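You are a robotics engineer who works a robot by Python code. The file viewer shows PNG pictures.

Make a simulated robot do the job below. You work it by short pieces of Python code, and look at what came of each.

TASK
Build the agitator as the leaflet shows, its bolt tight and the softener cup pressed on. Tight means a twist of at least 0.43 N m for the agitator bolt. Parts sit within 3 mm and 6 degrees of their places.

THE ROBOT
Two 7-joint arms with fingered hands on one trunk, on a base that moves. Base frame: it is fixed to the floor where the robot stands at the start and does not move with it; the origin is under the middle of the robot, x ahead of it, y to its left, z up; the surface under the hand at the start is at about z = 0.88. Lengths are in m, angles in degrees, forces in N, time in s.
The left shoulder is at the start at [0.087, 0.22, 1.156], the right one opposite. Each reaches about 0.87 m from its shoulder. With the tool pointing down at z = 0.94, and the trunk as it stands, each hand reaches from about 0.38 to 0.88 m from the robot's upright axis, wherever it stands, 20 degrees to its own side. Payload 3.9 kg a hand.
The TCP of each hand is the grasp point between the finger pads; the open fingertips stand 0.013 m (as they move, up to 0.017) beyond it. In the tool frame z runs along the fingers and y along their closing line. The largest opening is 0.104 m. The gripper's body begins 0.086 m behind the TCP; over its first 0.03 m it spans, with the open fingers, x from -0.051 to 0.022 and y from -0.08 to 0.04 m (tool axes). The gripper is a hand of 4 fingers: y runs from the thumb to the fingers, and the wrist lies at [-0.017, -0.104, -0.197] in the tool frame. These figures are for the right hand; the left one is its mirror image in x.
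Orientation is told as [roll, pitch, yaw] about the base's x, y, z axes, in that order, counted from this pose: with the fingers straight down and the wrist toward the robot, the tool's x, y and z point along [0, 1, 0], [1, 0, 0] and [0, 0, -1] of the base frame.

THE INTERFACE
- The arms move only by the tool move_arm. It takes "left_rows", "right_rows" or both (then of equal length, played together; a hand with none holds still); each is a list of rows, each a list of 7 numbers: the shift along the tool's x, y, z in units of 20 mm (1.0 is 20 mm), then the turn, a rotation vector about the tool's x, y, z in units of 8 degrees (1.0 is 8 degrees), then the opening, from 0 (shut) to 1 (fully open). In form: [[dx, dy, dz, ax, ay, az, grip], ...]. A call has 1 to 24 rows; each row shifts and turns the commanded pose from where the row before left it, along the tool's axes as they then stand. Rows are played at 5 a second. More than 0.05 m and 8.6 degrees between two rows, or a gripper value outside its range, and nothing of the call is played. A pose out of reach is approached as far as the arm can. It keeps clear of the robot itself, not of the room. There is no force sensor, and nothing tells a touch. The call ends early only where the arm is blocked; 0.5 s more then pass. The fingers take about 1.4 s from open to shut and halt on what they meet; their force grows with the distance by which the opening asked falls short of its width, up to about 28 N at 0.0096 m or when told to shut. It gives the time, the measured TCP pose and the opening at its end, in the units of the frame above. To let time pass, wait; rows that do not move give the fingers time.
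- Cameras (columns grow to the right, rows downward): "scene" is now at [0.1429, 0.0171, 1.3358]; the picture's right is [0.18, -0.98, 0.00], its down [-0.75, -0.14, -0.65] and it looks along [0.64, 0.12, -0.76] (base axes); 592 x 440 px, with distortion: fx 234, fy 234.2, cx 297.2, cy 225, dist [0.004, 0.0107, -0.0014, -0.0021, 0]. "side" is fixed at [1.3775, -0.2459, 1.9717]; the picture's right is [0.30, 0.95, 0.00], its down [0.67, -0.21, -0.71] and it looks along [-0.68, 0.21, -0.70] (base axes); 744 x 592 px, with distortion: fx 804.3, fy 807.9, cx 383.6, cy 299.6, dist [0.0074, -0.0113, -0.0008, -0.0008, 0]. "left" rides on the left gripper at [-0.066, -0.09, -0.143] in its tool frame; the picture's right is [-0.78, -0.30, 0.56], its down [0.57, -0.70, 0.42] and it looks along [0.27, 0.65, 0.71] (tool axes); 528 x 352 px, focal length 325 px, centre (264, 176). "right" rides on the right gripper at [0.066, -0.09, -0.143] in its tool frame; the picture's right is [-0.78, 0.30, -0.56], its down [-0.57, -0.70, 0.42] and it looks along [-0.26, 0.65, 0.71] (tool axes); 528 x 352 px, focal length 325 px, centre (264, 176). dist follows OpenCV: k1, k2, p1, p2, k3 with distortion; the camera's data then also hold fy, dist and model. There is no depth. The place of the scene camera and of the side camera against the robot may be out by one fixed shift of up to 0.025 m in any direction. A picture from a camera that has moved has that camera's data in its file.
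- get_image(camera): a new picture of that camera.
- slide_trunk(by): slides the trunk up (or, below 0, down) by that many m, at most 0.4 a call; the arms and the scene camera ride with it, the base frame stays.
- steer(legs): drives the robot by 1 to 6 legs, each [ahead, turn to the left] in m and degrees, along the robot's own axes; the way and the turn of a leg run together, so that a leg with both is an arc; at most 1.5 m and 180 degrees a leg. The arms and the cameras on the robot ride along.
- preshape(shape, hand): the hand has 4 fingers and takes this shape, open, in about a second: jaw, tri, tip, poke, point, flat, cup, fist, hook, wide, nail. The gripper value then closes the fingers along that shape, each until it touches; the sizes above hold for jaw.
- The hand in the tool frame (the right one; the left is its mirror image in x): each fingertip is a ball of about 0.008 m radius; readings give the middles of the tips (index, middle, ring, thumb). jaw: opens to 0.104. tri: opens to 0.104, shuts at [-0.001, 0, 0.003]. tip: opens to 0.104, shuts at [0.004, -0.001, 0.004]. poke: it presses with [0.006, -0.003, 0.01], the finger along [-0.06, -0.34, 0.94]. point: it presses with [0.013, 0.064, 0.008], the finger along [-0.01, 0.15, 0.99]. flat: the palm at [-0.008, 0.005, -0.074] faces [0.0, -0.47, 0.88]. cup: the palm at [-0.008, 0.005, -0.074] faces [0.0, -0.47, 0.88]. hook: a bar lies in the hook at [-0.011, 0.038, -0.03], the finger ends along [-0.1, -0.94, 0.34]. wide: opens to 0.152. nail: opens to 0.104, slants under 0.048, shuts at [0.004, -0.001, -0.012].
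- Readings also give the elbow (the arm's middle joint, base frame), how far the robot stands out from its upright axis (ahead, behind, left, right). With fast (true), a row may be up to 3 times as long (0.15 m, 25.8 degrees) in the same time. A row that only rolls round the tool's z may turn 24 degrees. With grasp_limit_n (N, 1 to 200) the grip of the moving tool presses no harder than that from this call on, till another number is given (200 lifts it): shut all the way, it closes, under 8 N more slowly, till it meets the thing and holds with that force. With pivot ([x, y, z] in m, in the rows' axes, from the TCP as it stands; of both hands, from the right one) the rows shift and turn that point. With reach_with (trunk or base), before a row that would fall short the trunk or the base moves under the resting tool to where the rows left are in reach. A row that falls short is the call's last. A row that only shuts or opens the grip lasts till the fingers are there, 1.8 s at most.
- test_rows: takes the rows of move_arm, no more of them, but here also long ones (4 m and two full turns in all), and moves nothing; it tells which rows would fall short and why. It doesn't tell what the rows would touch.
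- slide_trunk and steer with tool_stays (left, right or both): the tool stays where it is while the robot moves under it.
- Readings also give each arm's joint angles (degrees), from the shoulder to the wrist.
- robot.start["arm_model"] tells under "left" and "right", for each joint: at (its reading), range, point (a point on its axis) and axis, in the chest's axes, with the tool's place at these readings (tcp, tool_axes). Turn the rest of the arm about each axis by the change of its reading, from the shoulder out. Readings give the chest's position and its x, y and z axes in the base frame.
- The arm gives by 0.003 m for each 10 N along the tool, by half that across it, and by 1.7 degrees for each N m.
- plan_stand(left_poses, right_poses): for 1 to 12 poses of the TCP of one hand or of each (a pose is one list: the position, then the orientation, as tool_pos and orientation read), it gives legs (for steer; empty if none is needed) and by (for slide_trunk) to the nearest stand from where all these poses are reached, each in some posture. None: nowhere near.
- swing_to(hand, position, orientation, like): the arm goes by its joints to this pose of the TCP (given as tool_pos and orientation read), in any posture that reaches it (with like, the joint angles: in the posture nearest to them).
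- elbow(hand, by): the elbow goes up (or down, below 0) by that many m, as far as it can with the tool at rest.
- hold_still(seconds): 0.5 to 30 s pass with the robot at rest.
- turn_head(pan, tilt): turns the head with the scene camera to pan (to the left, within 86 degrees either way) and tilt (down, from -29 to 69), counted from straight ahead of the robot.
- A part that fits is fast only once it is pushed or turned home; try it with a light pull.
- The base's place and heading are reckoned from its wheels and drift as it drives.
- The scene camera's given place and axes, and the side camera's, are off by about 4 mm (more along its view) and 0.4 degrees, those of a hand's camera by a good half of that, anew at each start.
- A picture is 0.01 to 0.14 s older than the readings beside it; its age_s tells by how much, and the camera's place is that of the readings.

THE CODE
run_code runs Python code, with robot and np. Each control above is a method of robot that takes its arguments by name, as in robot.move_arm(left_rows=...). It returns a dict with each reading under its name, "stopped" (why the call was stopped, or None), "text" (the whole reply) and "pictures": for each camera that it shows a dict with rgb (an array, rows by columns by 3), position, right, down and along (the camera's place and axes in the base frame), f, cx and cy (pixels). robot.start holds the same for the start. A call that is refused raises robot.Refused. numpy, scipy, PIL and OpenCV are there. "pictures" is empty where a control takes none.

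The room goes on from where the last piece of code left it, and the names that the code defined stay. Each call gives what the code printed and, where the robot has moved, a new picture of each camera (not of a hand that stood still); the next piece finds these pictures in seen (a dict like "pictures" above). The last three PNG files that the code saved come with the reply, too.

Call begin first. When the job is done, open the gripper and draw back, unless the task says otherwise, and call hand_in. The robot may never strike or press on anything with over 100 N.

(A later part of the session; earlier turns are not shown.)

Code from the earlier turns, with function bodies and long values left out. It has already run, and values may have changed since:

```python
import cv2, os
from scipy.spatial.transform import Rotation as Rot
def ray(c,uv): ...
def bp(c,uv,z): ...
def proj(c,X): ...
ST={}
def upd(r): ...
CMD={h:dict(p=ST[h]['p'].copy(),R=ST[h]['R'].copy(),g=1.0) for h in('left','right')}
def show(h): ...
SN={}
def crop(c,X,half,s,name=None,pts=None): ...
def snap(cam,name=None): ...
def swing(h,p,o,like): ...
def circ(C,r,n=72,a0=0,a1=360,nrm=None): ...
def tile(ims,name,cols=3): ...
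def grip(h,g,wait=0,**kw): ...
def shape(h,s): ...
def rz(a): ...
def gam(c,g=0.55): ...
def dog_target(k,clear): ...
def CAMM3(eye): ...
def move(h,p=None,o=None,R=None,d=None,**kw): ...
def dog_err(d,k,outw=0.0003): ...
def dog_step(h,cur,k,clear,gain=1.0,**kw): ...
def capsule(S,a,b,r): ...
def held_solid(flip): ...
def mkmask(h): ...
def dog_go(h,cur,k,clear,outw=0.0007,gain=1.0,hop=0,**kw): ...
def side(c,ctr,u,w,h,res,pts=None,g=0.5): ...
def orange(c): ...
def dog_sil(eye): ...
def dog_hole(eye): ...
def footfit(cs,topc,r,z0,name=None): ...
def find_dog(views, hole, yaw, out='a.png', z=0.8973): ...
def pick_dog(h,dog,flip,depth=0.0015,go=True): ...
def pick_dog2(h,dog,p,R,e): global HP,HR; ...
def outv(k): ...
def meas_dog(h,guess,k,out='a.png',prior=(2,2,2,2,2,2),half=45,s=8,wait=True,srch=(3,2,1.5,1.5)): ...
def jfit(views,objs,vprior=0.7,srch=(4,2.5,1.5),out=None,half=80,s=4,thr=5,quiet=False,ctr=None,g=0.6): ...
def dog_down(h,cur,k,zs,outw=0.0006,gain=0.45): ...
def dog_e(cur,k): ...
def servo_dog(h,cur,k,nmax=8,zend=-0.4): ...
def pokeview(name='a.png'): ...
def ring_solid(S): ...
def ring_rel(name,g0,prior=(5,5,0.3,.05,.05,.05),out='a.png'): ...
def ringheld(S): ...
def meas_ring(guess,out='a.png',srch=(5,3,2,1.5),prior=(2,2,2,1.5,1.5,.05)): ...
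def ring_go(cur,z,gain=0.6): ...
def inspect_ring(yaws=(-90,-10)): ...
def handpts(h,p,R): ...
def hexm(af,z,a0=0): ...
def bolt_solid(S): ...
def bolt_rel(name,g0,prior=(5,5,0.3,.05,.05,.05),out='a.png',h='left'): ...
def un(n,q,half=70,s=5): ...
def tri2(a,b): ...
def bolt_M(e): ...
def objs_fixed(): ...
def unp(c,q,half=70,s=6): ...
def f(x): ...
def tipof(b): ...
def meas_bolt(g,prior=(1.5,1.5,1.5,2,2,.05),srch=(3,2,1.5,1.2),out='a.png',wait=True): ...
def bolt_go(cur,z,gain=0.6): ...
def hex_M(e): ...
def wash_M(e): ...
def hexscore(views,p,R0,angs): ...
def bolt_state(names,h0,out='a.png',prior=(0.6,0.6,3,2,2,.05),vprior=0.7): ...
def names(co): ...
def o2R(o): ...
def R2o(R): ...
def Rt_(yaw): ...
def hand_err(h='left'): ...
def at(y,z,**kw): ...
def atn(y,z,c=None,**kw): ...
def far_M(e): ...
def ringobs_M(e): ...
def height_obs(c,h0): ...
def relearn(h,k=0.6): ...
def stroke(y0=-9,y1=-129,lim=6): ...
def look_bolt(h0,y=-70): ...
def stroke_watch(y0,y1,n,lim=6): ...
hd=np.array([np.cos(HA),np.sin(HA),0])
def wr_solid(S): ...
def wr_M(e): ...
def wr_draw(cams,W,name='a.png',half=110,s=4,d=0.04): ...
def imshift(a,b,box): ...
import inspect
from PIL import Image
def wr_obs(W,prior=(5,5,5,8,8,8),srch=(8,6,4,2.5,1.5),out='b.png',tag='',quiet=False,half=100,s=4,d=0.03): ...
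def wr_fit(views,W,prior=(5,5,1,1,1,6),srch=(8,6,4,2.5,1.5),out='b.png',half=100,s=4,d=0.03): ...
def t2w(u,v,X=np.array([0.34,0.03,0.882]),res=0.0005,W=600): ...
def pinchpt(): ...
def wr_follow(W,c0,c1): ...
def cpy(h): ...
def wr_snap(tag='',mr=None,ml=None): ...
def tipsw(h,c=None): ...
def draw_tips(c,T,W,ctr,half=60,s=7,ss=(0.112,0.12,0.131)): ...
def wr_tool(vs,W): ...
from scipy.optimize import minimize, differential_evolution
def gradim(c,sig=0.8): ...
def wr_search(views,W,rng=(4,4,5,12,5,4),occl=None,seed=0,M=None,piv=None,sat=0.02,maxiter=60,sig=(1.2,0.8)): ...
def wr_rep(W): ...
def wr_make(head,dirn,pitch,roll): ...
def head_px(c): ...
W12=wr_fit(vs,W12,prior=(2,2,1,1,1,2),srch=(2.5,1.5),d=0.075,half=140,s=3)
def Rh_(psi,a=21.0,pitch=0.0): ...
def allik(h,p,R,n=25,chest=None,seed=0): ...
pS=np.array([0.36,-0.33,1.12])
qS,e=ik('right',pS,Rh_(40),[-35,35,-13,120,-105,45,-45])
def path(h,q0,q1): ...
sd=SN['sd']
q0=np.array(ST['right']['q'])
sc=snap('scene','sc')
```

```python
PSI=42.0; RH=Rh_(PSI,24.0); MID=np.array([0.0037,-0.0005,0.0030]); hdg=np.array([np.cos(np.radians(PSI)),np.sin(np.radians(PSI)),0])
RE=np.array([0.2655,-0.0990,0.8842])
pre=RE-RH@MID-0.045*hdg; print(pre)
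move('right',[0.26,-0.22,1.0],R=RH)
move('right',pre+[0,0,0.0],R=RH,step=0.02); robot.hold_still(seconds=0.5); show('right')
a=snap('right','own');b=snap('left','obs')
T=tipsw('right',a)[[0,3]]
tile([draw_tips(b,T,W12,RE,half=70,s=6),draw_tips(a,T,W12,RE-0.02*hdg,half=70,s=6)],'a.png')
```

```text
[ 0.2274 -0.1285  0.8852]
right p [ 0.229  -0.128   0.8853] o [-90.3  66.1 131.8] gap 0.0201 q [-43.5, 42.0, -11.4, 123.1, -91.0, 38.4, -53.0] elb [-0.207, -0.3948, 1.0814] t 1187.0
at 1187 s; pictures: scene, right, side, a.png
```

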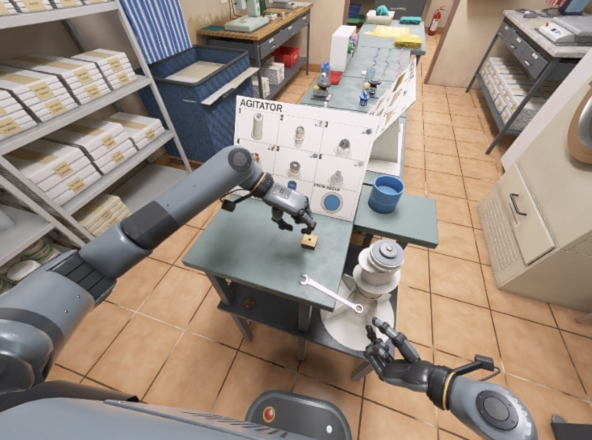

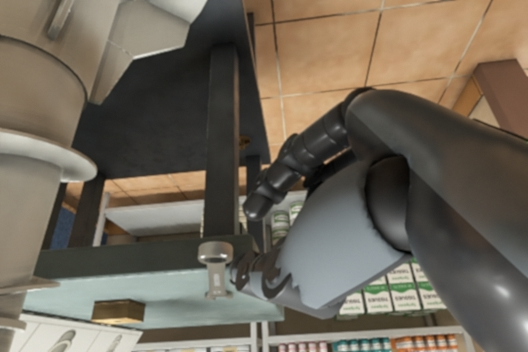

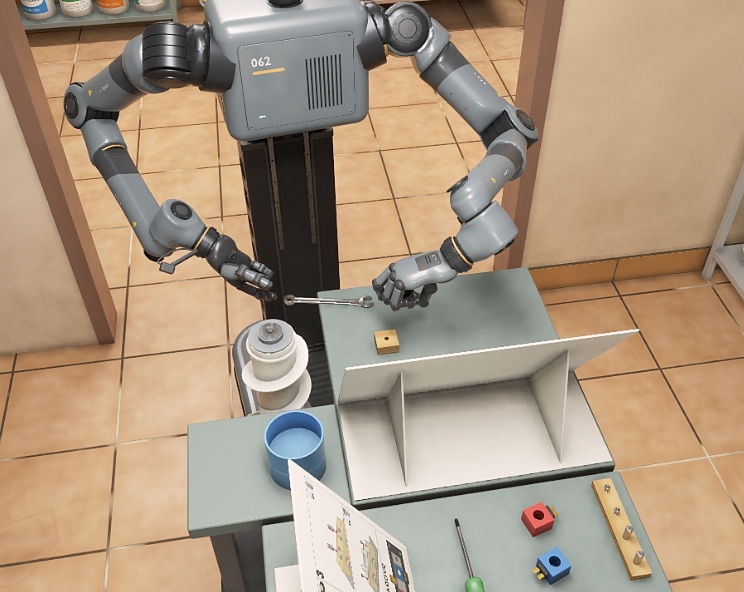

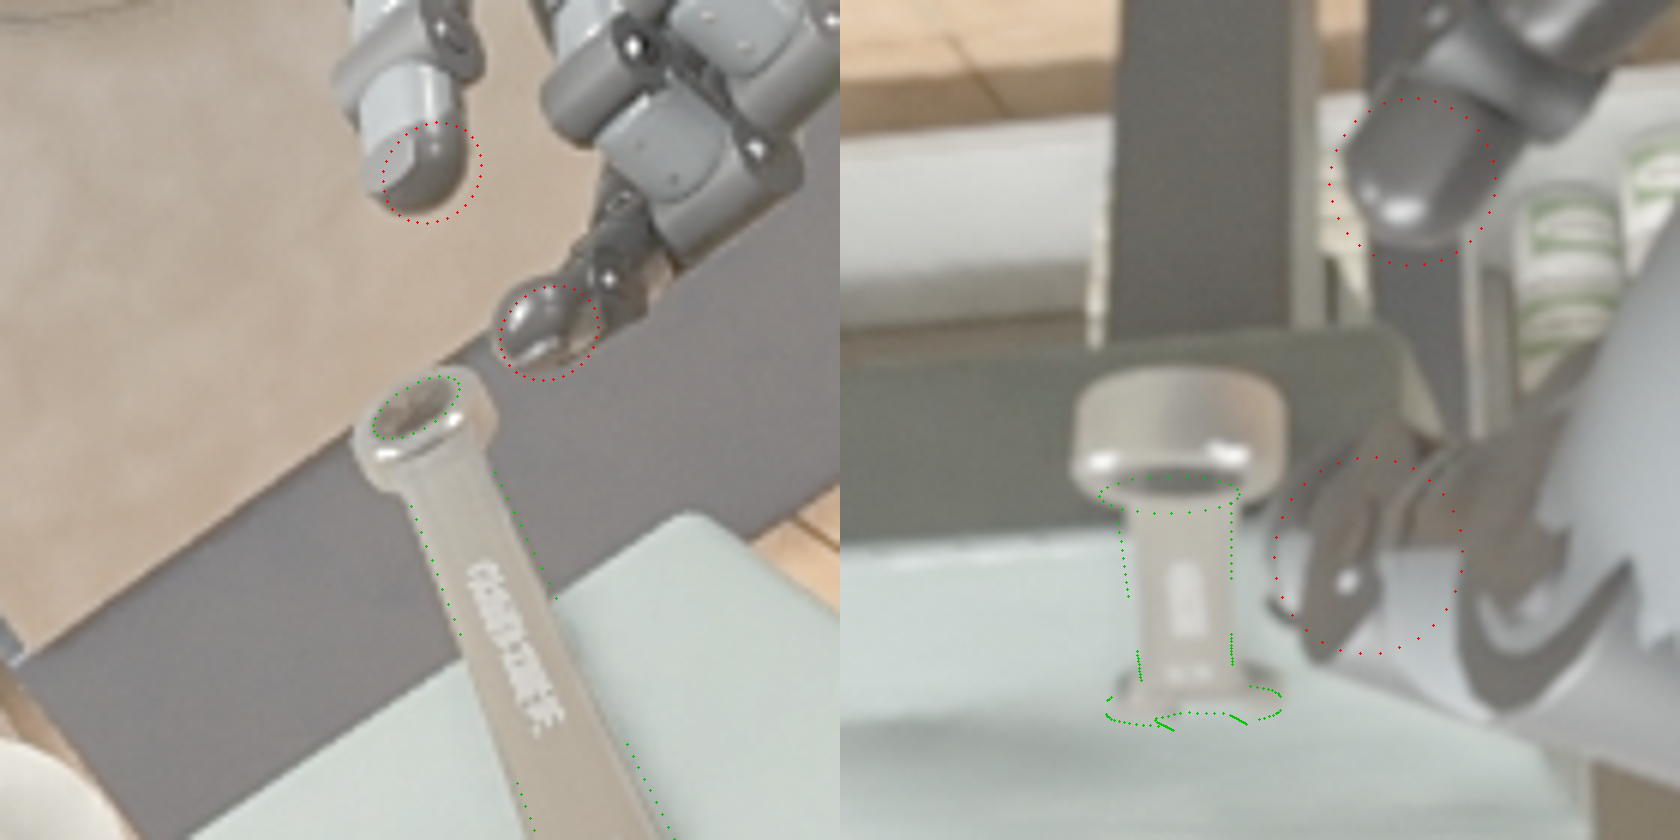

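```python
def draw_tips2(c,T,pts,ctr,half=45,s=9,g=0.6):
    im=crop(gam(c,g),ctr,half,s).copy();o_=np.round(proj(c,ctr)-half)
    f=lambda X: tuple(int(round(t)) for t in (proj(c,X)-o_+0.5)*s-0.5)
    for X in T:
        v=X-np.array(c['position']);v/=np.linalg.norm(v);a=np.cross(v,[0,0,1]);a/=np.linalg.norm(a);b=np.cross(v,a)
        for t in np.linspace(0,2*np.pi,30,endpoint=False): cv2.circle(im,f(X+0.008*(a*np.cos(t)+b*np.sin(t))),2,(255,0,0),-1)
        cv2.drawMarker(im,f(X),(255,0,0),cv2.MARKER_CROSS,10,1)
    for X in pts: cv2.circle(im,f(X),2,(0,200,0),-1)
    return im
RT=W12[0]+W12[1]@(hd*0.1512+[0,0,0.0016]); print('ring top',RT)
rp=np.vstack([circ(RT,0.0073,24),RT+np.outer(np.linspace(-0.025,0.015,9),[0,0,1])])
move('right',d=0.045*hdg+[0,0,-0.001],n=6,learn=False); robot.hold_still(seconds=0.5)
a=snap('right','own');b=snap('left','obs')
T=tipsw('right',a)[[0,3]]; print(T,T.mean(0))
tile([draw_tips2(b,T,rp,RE),draw_tips2(a,T,rp,RE,half=57,s=7)[:,:798] if False else np.array(Image.fromarray(draw_tips2(a,T,rp,RE,half=67,s=6)).resize((810,810)))],'a.png')
```

```text
ring top [ 0.2652 -0.0998  0.887 ]
[[ 0.2647 -0.0937  0.8653]
 [ 0.268  -0.1003  0.9018]] [ 0.2664 -0.097   0.8835]
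at 1190 s; pictures: scene, right, side, a.png
```

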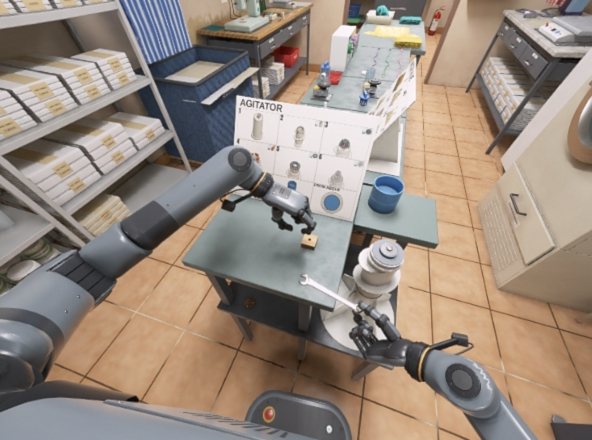

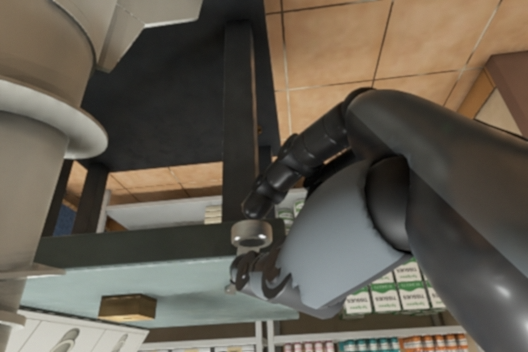

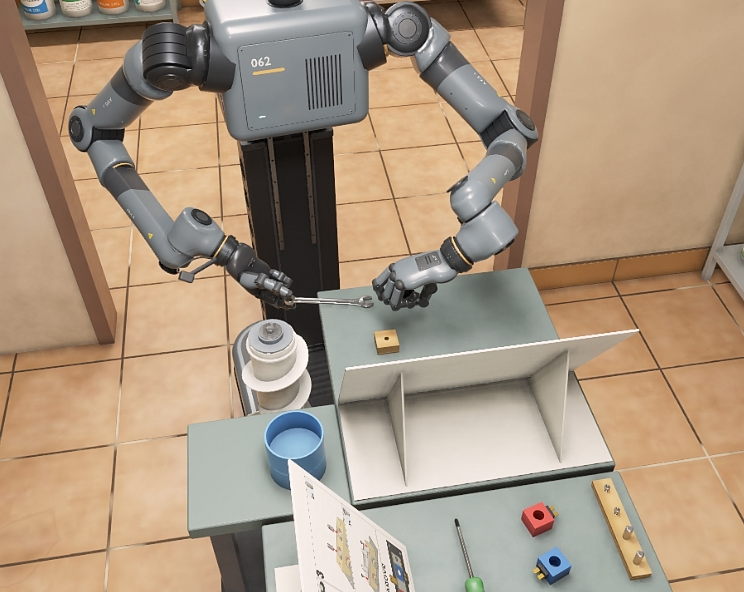

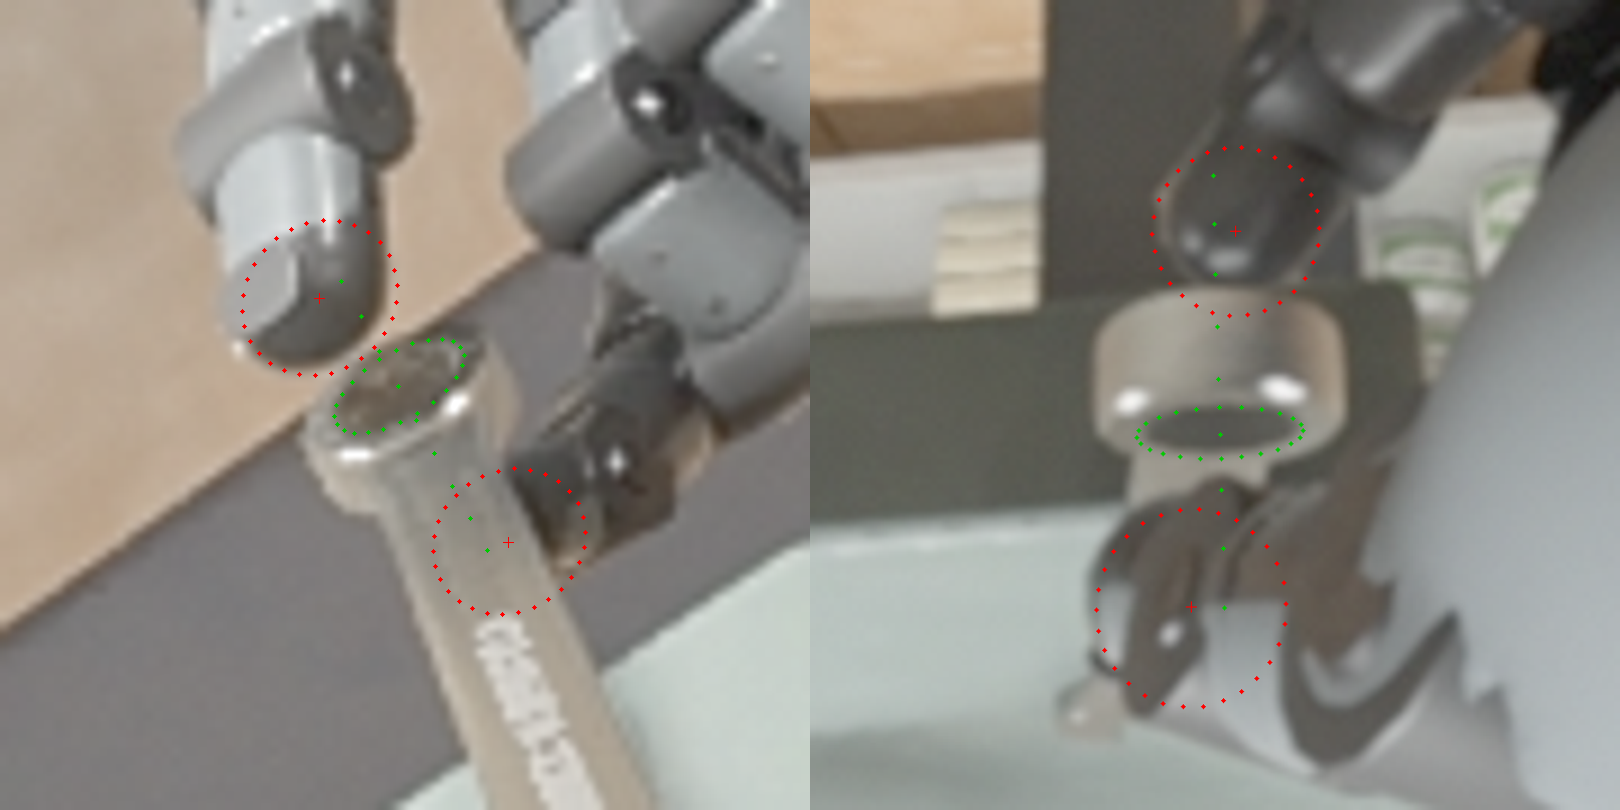

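```python
def unc(c,ctr,half,s,xy): return (np.array(xy,float)+0.5)/s-0.5+np.round(proj(c,ctr)-half)
def tri2(c1,u1,c2,u2):
    A=np.zeros((3,3));bb=np.zeros(3)
    for c,u in((c1,u1),(c2,u2)):
        d=ray(c,u); d=d[1] if isinstance(d,tuple) else d; d=d/np.linalg.norm(d);M=np.eye(3)-np.outer(d,d);A+=M;bb+=M@np.array(c['position'])
    X=np.linalg.solve(A,bb);return X,proj(c1,X)-u1,proj(c2,X)-u2
k=804/810
th=tri2(b,unc(b,RE,45,9,(300,288)),a,unc(a,RE,67,6,((1185-810)*k,590*k)))
ix=tri2(b,unc(b,RE,45,9,(505,528)),a,unc(a,RE,67,6,((1237-810)*k,215*k)))
rg=tri2(b,unc(b,RE,45,9,(397,386)),a,unc(a,RE,67,6,((1220-810)*k,432*k)))
print(th,ix,rg,sep='\n'); print('mid',(th[0]+ix[0])/2,'ring ctr',rg[0]-[0,0,0.0047],'diff',((rg[0]-[0,0,0.0047])-(th[0]+ix[0])/2)*1000)
print('tips diff',(th[0]-T[1])*1000,(ix[0]-T[0])*1000)
```

```text
(array([ 0.2673, -0.1052,  0.9015]), array([ 0.2607, -0.1711]), array([-0.5642,  0.0065]))
(array([ 0.2636, -0.0967,  0.865 ]), array([-0.1848,  0.1198]), array([0.3552, 0.0119]))
(array([ 0.2652, -0.1   ,  0.8869]), array([ 0.062 , -0.0416]), array([-0.1267, -0.0027]))
mid [ 0.2655 -0.1009  0.8833] ring ctr [ 0.2652 -0.1     0.8822] diff [-0.2697  0.921  -1.0762]
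tips diff [-0.6342 -4.8678 -0.2463] [-1.1626 -2.9324 -0.2461]
at 1190 s; pictures: none, as the robot has not moved
```

```python
move('right',d=[-0.0003,0.0008,-0.001],n=1,learn=False)
grip('right',0.11,1,grasp_limit_n=6); print(ST['right']['gap'],ST['right']['tips'].tolist())
grip('right',0.0,2,grasp_limit_n=6); print(ST['right']['gap'],ST['right']['tips'].tolist())
a=snap('right','own');b=snap('left','obs')
T=tipsw('right',a)[[0,3]]; print(T,T.mean(0))
tile([draw_tips2(b,T,rp,RE),np.array(Image.fromarray(draw_tips2(a,T,rp,RE,half=67,s=6)).resize((810,810)))],'a.png')
wr_draw([b],W12,'b.png',half=120,s=4,d=0.06)
```

```text
0.012 [[0.0076, 0.0121, 0.004], [-0.0106, -0.0047, -0.046], [-0.0301, -0.0075, -0.0541], [-0.001, -0.0141, 0.003]]
0.0 [[0.0072, 0.0053, 0.0046], [-0.011, -0.0031, -0.0525], [-0.0308, -0.0069, -0.0604], [-0.0006, -0.0068, 0.0026]]
[[ 0.2668 -0.0969  0.8762]
 [ 0.2639 -0.0966  0.8904]] [ 0.2653 -0.0968  0.8833]
at 1193 s; pictures: scene, right, side, a.png, b.png
```

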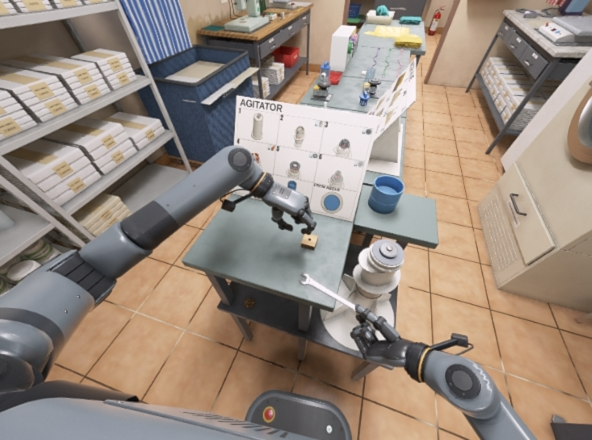

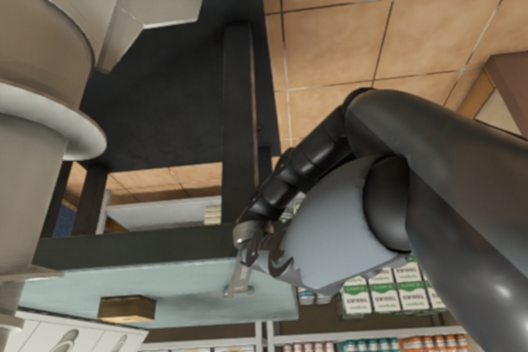

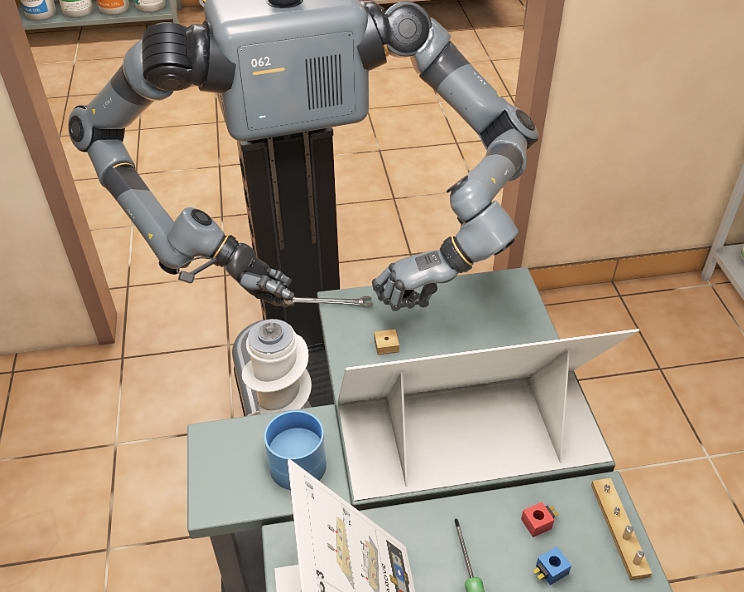

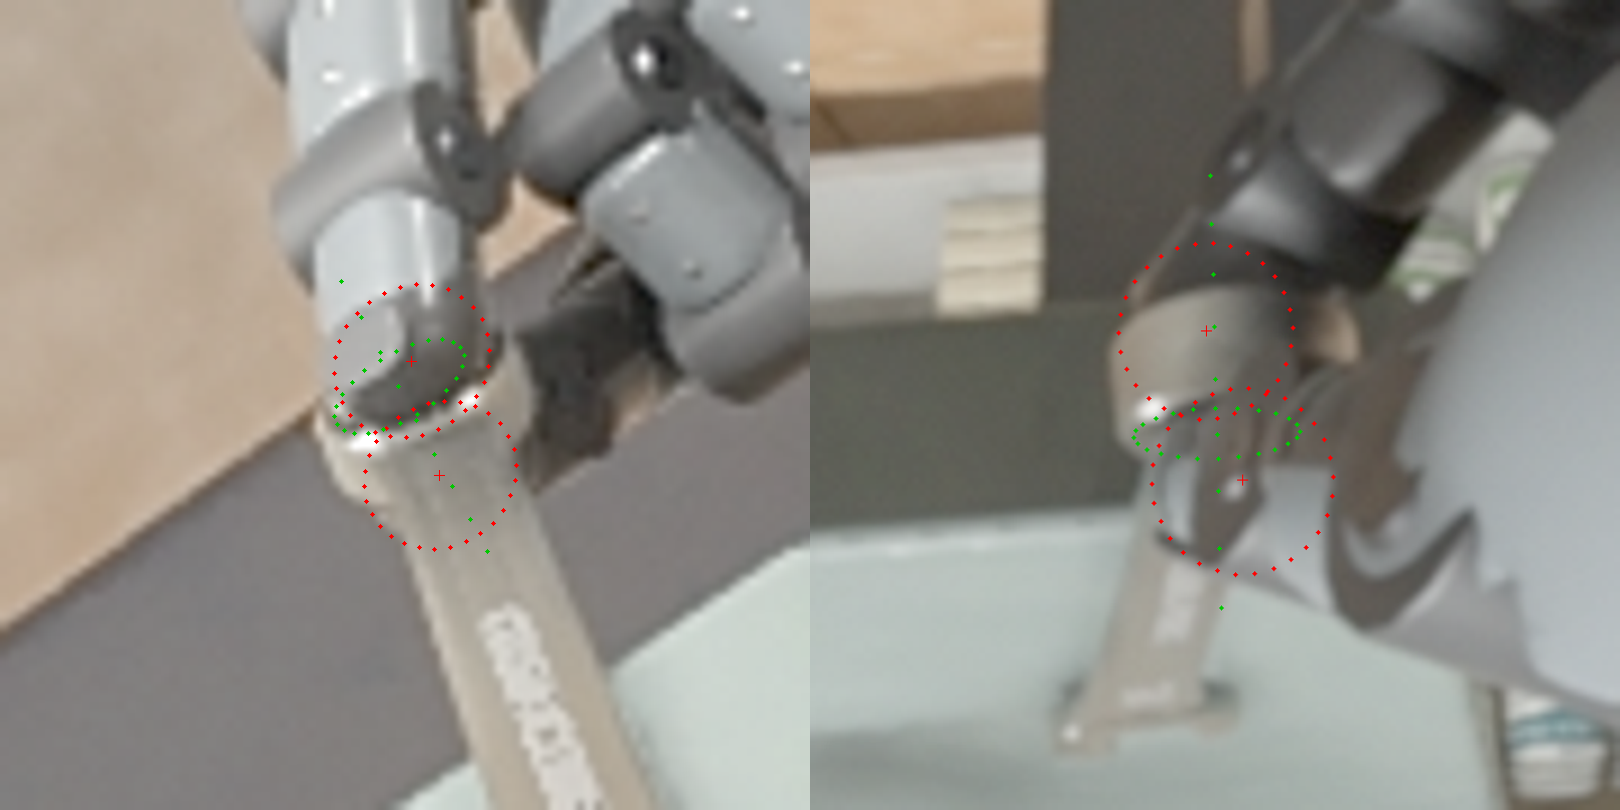

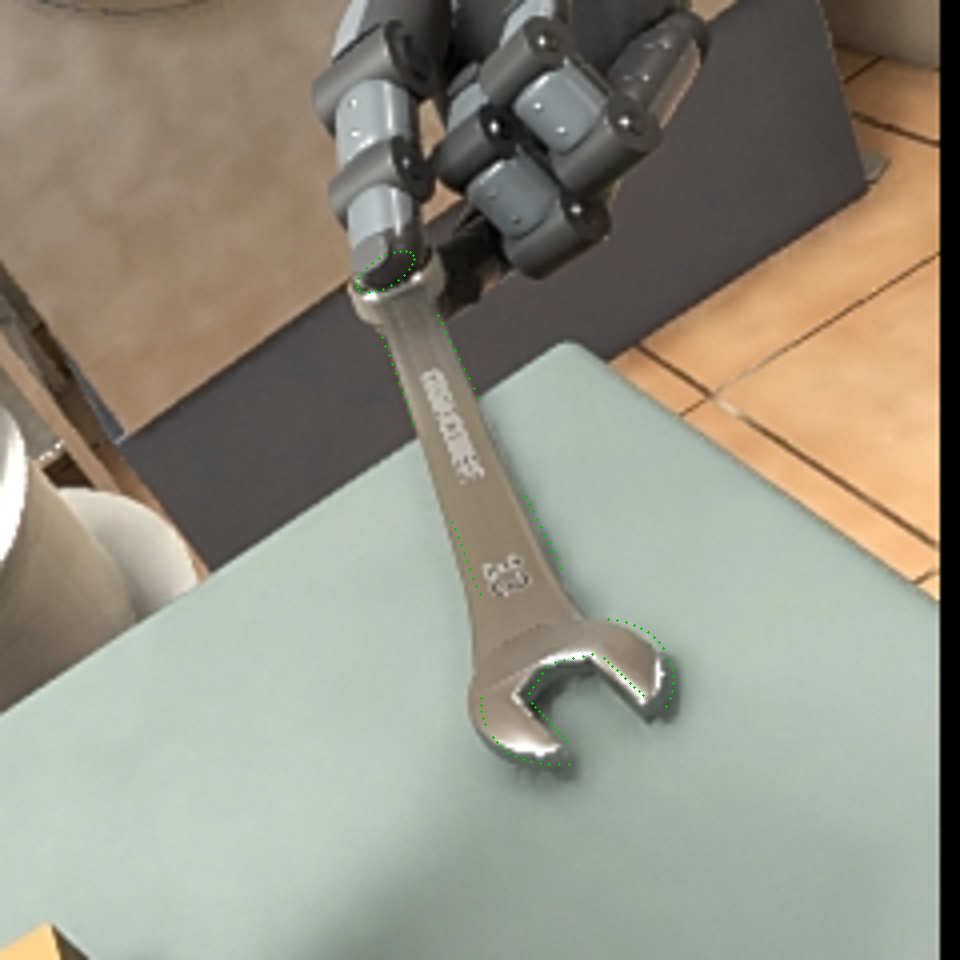

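```python
def rot_about(h,X,rv,d=(0,0,0),**kw):
    dR_=Rot.from_rotvec(np.radians(rv)).as_matrix();c=CMD[h];return move(h,X+dR_@(c['p']-X)+np.array(d,float),R=dR_@c['R'],learn=False,**kw)
def ringpt(): return CMD['right']['p']+CMD['right']['R']@np.array([0.0033,-0.0007,0.0005])
grip('right',0.0,1,grasp_limit_n=12); print(ST['right']['gap'],ST['right']['tips'].tolist())
move('right',d=[0,0,0.012],n=3,learn=False); robot.hold_still(seconds=0.5); print(ST['right']['gap'],ST['right']['tips'].tolist())
a=snap('right','own');b=snap('left','obs'); print(ringpt())
tile([crop(gam(b,0.6),W12[0]+W12[1]@hd*0.06,110,4),crop(gam(a,0.6),W12[0]+W12[1]@hd*0.12,55,8)],'a.png')
```

```text
0.0 [[0.0074, 0.0054, 0.0041], [-0.0108, -0.0032, -0.0569], [-0.0296, -0.0057, -0.0631], [-0.0006, -0.0054, 0.0025]]
0.0 [[0.0074, 0.0054, 0.0041], [-0.0109, -0.0021, -0.0567], [-0.0304, -0.0043, -0.0644], [-0.0022, -0.0054, 0.0029]]
[ 0.2637 -0.0995  0.8946]
at 1195 s; pictures: scene, right, side, a.png
```

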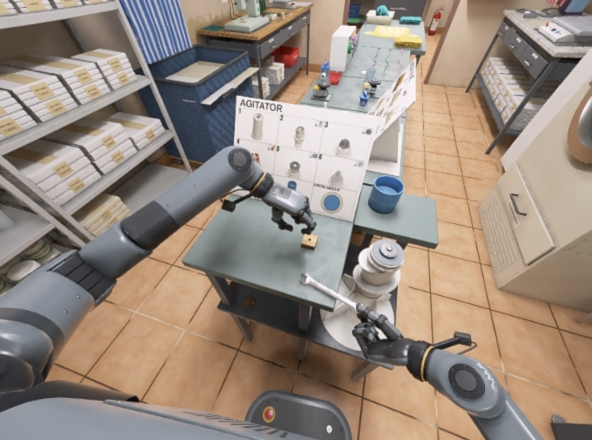

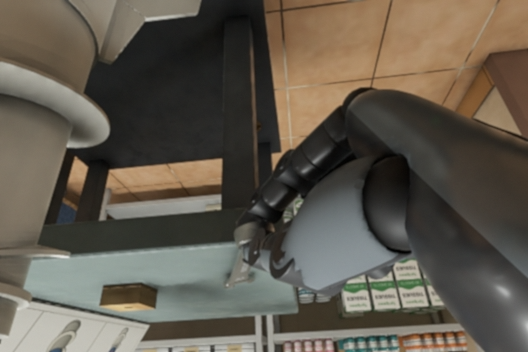

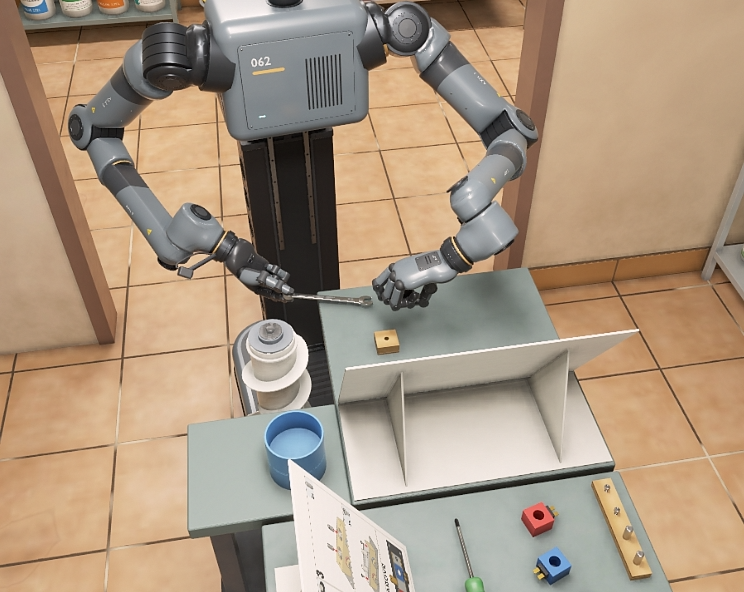

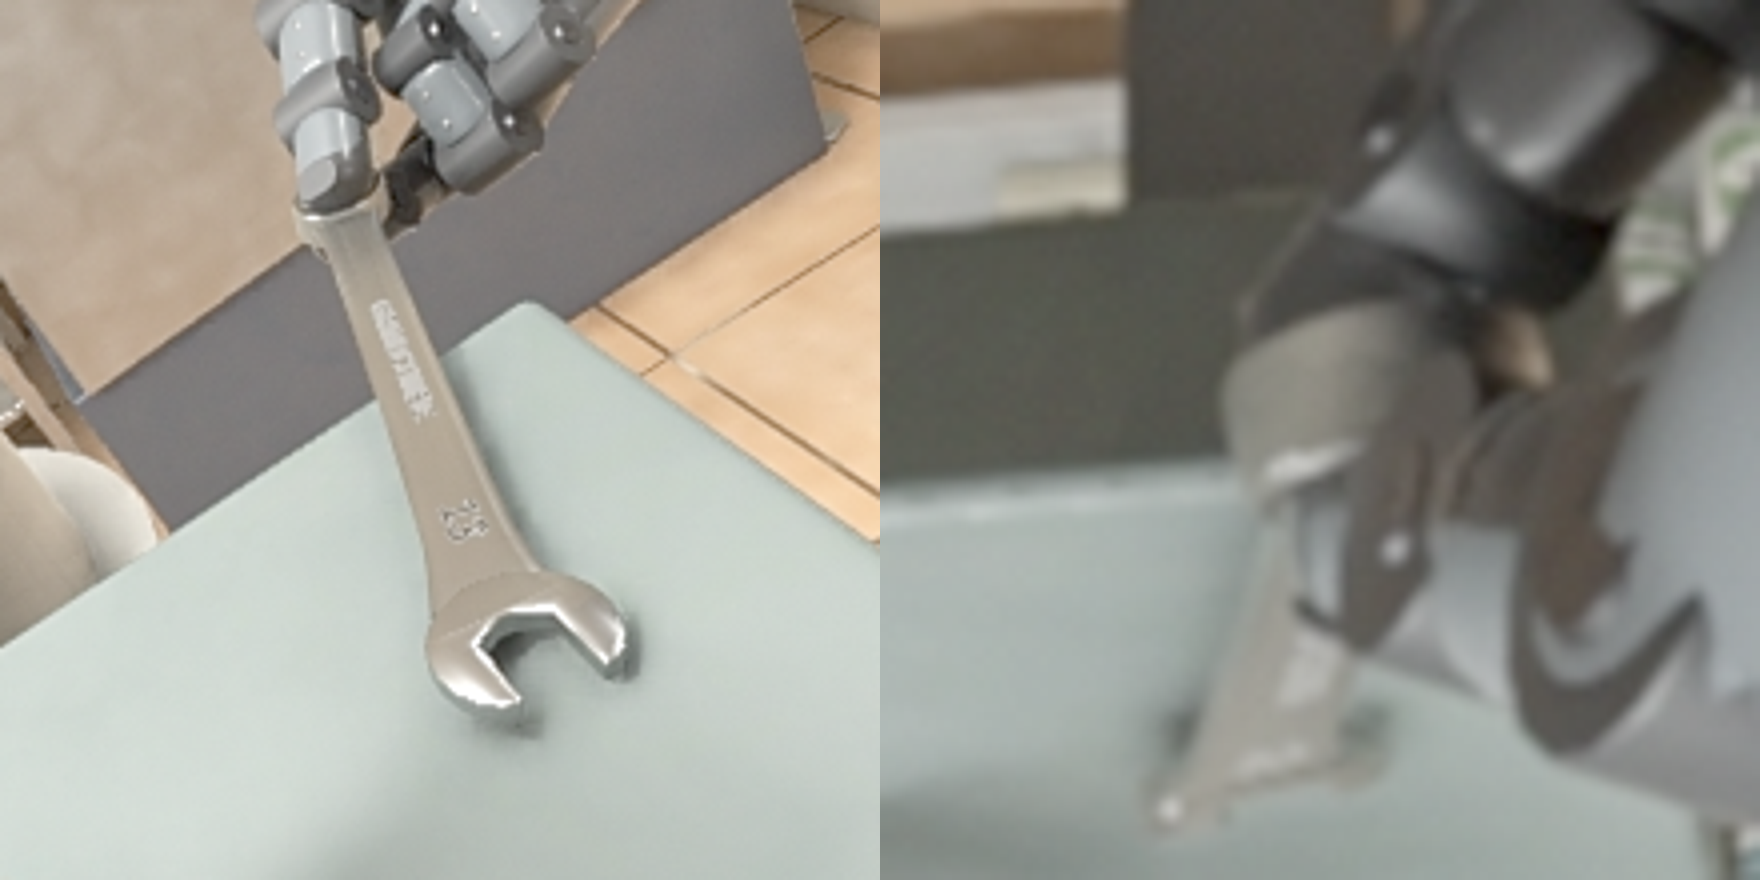

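```python
u=np.array([np.cos(np.radians(70)),np.sin(np.radians(70)),0]); v=np.cross(u,[0,0,1])
rot_about('right',ringpt(),u*19,n=6)
rot_about('right',ringpt(),v*5,d=[0,0,0.003],n=3); robot.hold_still(seconds=0.5); print(ST['right']['gap'],ST['right']['tips'].tolist(),ST['right']['q'])
a=snap('right','own');b=snap('left','obs'); print(ringpt())
tile([crop(gam(b,0.6),W12[0]+W12[1]@hd*0.06,110,4),crop(gam(a,0.6),ringpt()+u*0.03,55,8)],'a.png')
```

```text
0.0 [[0.0072, 0.0037, 0.0041], [-0.0109, -0.0021, -0.0567], [-0.03, -0.0038, -0.0637], [-0.0007, -0.006, 0.0019]] [-29.6, 41.0, -13.4, 119.0, -89.2, 51.2, -29.6]
[ 0.2637 -0.0995  0.8976]
at 1198 s; pictures: scene, right, side, a.png
```

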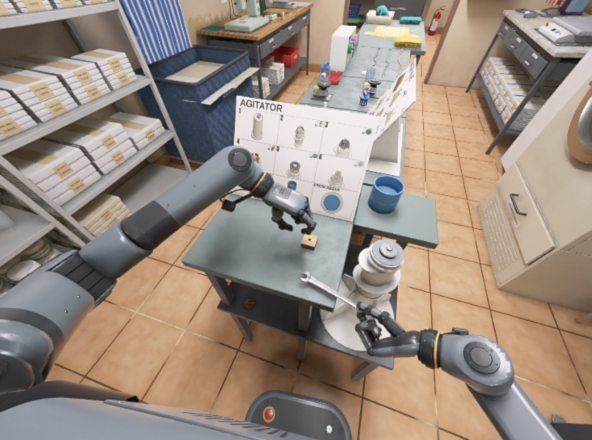

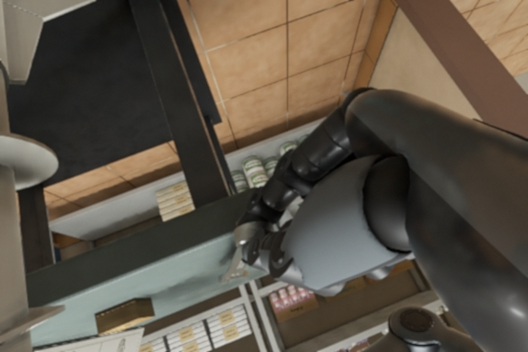

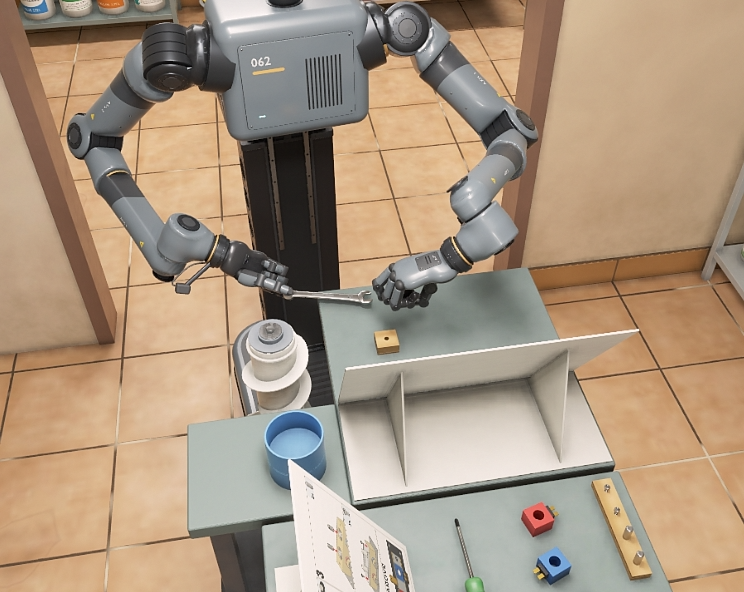

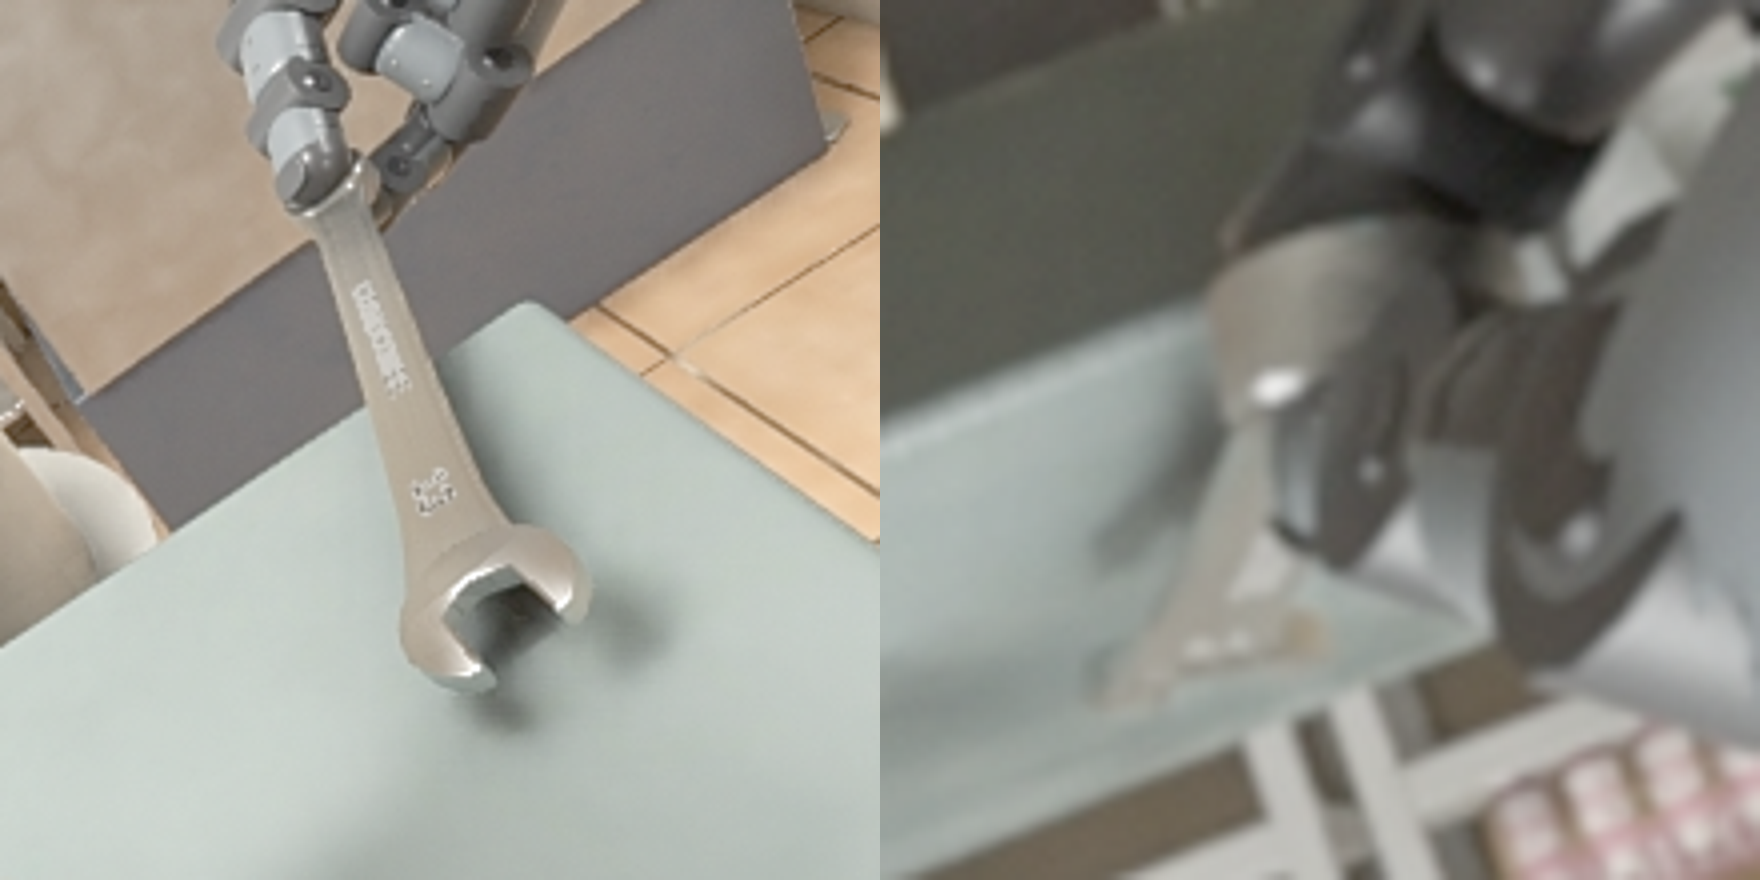

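```python
RC=hd*0.1512+np.array([0,0,-0.0031])
def wr_from_ring(rc,dirn,pitch,roll):
    R=wr_make([0,0,0],dirn,pitch,roll)[1]; return np.array(rc)-R@RC,R
def wr_search2(views,rc,ang,rng=(2,2,2,5,6,12),seed=0,sat=0.06,occl=None,sig=(1.3,0.8),maxiter=40,prior=1.5,smax=0.1):
    W=wr_from_ring(rc,*ang); D=[]
    for c in views:
        Mv=wr_M(W[1].T@(np.array(c['position'])-W[0]));P=W[0]+Mv[0]@W[1].T;uv=proj(c,P)
        ok=(uv[:,0]>4)&(uv[:,0]<523)&(uv[:,1]>4)&(uv[:,1]<347)&(Mv[0]@hd<0.125)
        if c.get('mask') is not None: ok&=c['mask'][np.clip(uv[:,1].astype(int),0,351),np.clip(uv[:,0].astype(int),0,527)]==0
        if occl is not None: ok&=occl(c,P)
        D.append((c,Mv[0][ok],Mv[1][ok]))
    pose=lambda x: wr_from_ring(np.array(rc)+x[:3]*1e-3,*(np.array(ang)+x[3:]))
    x=None
    for sg in sig:
        Gs=[gradim(c,sg) for c,_,_ in D]
        def f(x):
            p,R=pose(x);t=0
            for (c,Q,Tn),(gx,gy) in zip(D,Gs):
                P=p+Q@R.T;u=proj(c,P);v=proj(c,P+1e-4*Tn@R.T)-u;v/=np.linalg.norm(v,axis=1)[:,None]
                uu=u.astype(np.float32)[None]
                a=cv2.remap(gx,uu,None,cv2.INTER_LINEAR)[0];b=cv2.remap(gy,uu,None,cv2.INTER_LINEAR)[0]
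                t+=np.tanh(np.linalg.norm(a*(-v[:,1:2])+b*v[:,0:1],axis=1)/sat).sum()
            return -t+(x[:3]**2).sum()/prior**2
        if x is None: x=differential_evolution(f,[(-r,r) for r in rng],seed=seed,maxiter=maxiter,popsize=12,tol=1e-3,polish=False).x
        so=minimize(f,x,method='Nelder-Mead',options=dict(initial_simplex=np.vstack([x,x+np.diag([.4,.4,.4,.3,.3,1.5])]),xatol=0.03,fatol=0.02));x=so.x
    print('ring shift',x[:3].round(1),'dir,pitch,roll',(np.array(ang)+x[3:]).round(1),'score',round(-so.fun/sum(len(d[1]) for d in D),3),'head',pose(x)[0])
    wr_search2.ang=np.array(ang)+x[3:]; wr_search2.rc=np.array(rc)+x[:3]*1e-3
    return pose(x)
for sd_ in (0,1): W13=wr_search2([b],ringpt(),(70,2,0),seed=sd_)
robot.hold_still(seconds=8); a2_=snap('right');b2_=snap('left')
print(imshift(b,b2_,(440,150,500,205)))
W14=wr_search2([b2_],ringpt(),(70,2,0))
wr_draw([b2_,a2_],W14,'a.png',half=110,s=4,d=0.06)
```

```text
ring shift [0.6 0.1 0.2] dir,pitch,roll [68.9  0.2 -2.5] score 0.831 head [0.319  0.0416 0.9004]
ring shift [0.6 0.1 0.2] dir,pitch,roll [68.8  0.2 -2.6] score 0.831 head [0.3191 0.0416 0.9004]
[-2.0687  0.5566]
ring shift [0.6 0.1 0.2] dir,pitch,roll [68.5  0.2 -6.5] score 0.84 head [0.3201 0.0412 0.9003]
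at 1206 s; pictures: scene, side, a.png
```

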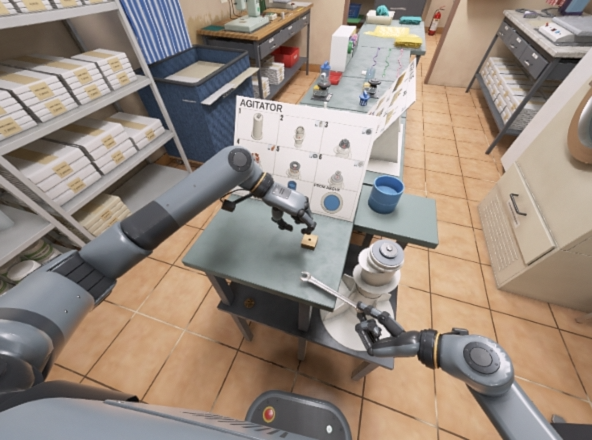

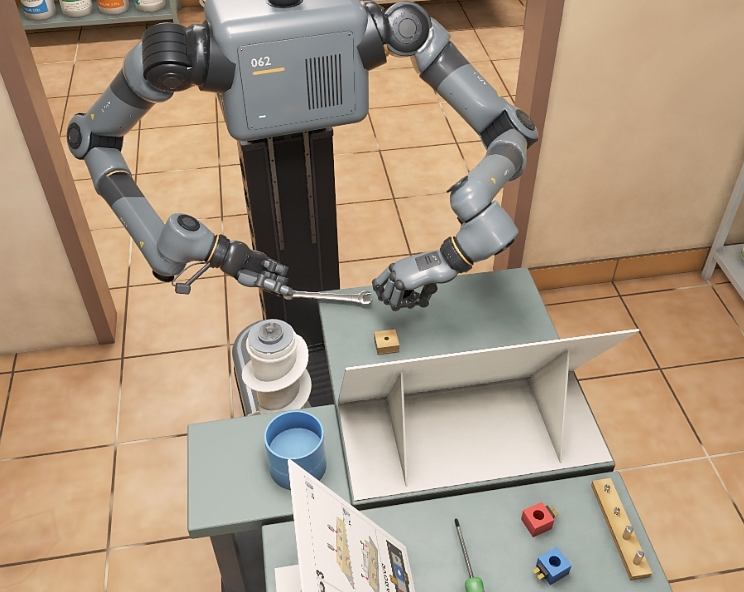

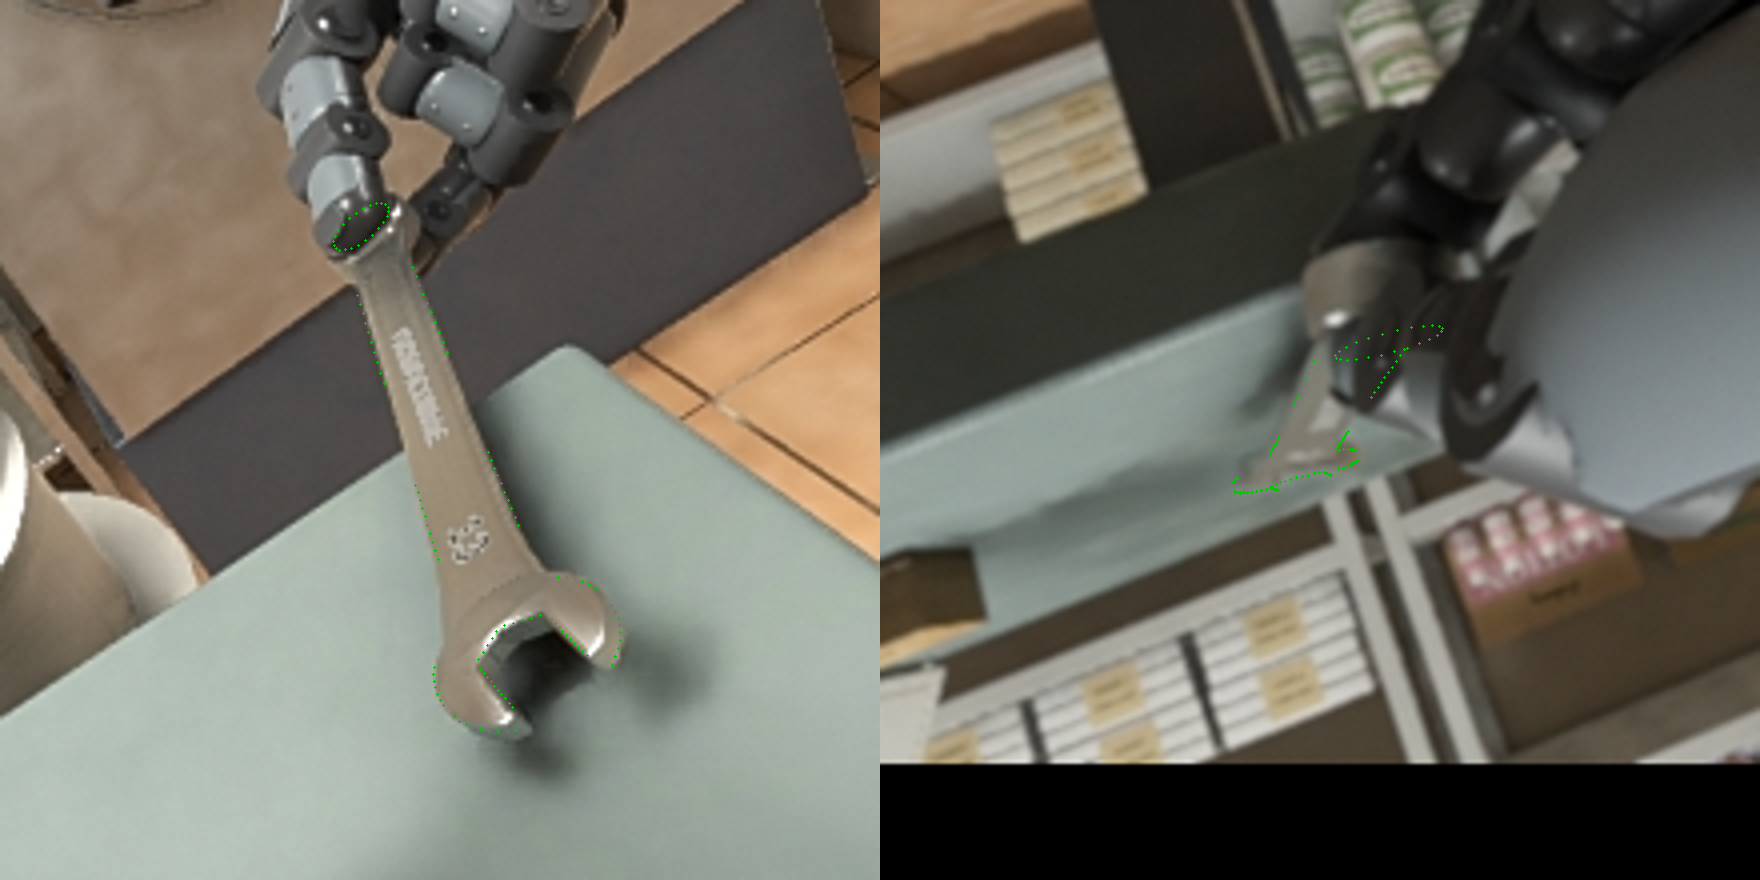

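```python
for i in range(2):
    robot.hold_still(seconds=8); upd(robot.hold_still(seconds=0.5)); b3_=snap('left'); print(ST['right']['tips'][[0,3]].tolist())
    W14=wr_search2([b3_],ringpt(),(69,0,-6))
a3_=snap('right')
wr_draw([b3_,a3_],W14,'a.png',half=110,s=4,d=0.06)
```

```text
[[0.0072, 0.0037, 0.0041], [-0.0007, -0.006, 0.0019]]
ring shift [0.6 0.1 0.3] dir,pitch,roll [68.5  0.2 -6.5] score 0.836 head [0.3202 0.0411 0.9003]
[[0.0072, 0.0037, 0.0041], [-0.0007, -0.006, 0.0019]]
ring shift [0.3 0.2 0.1] dir,pitch,roll [68.5  0.5 -5.3] score 0.855 head [0.3198 0.0412 0.8994]
at 1223 s; pictures: scene, side, a.png
```

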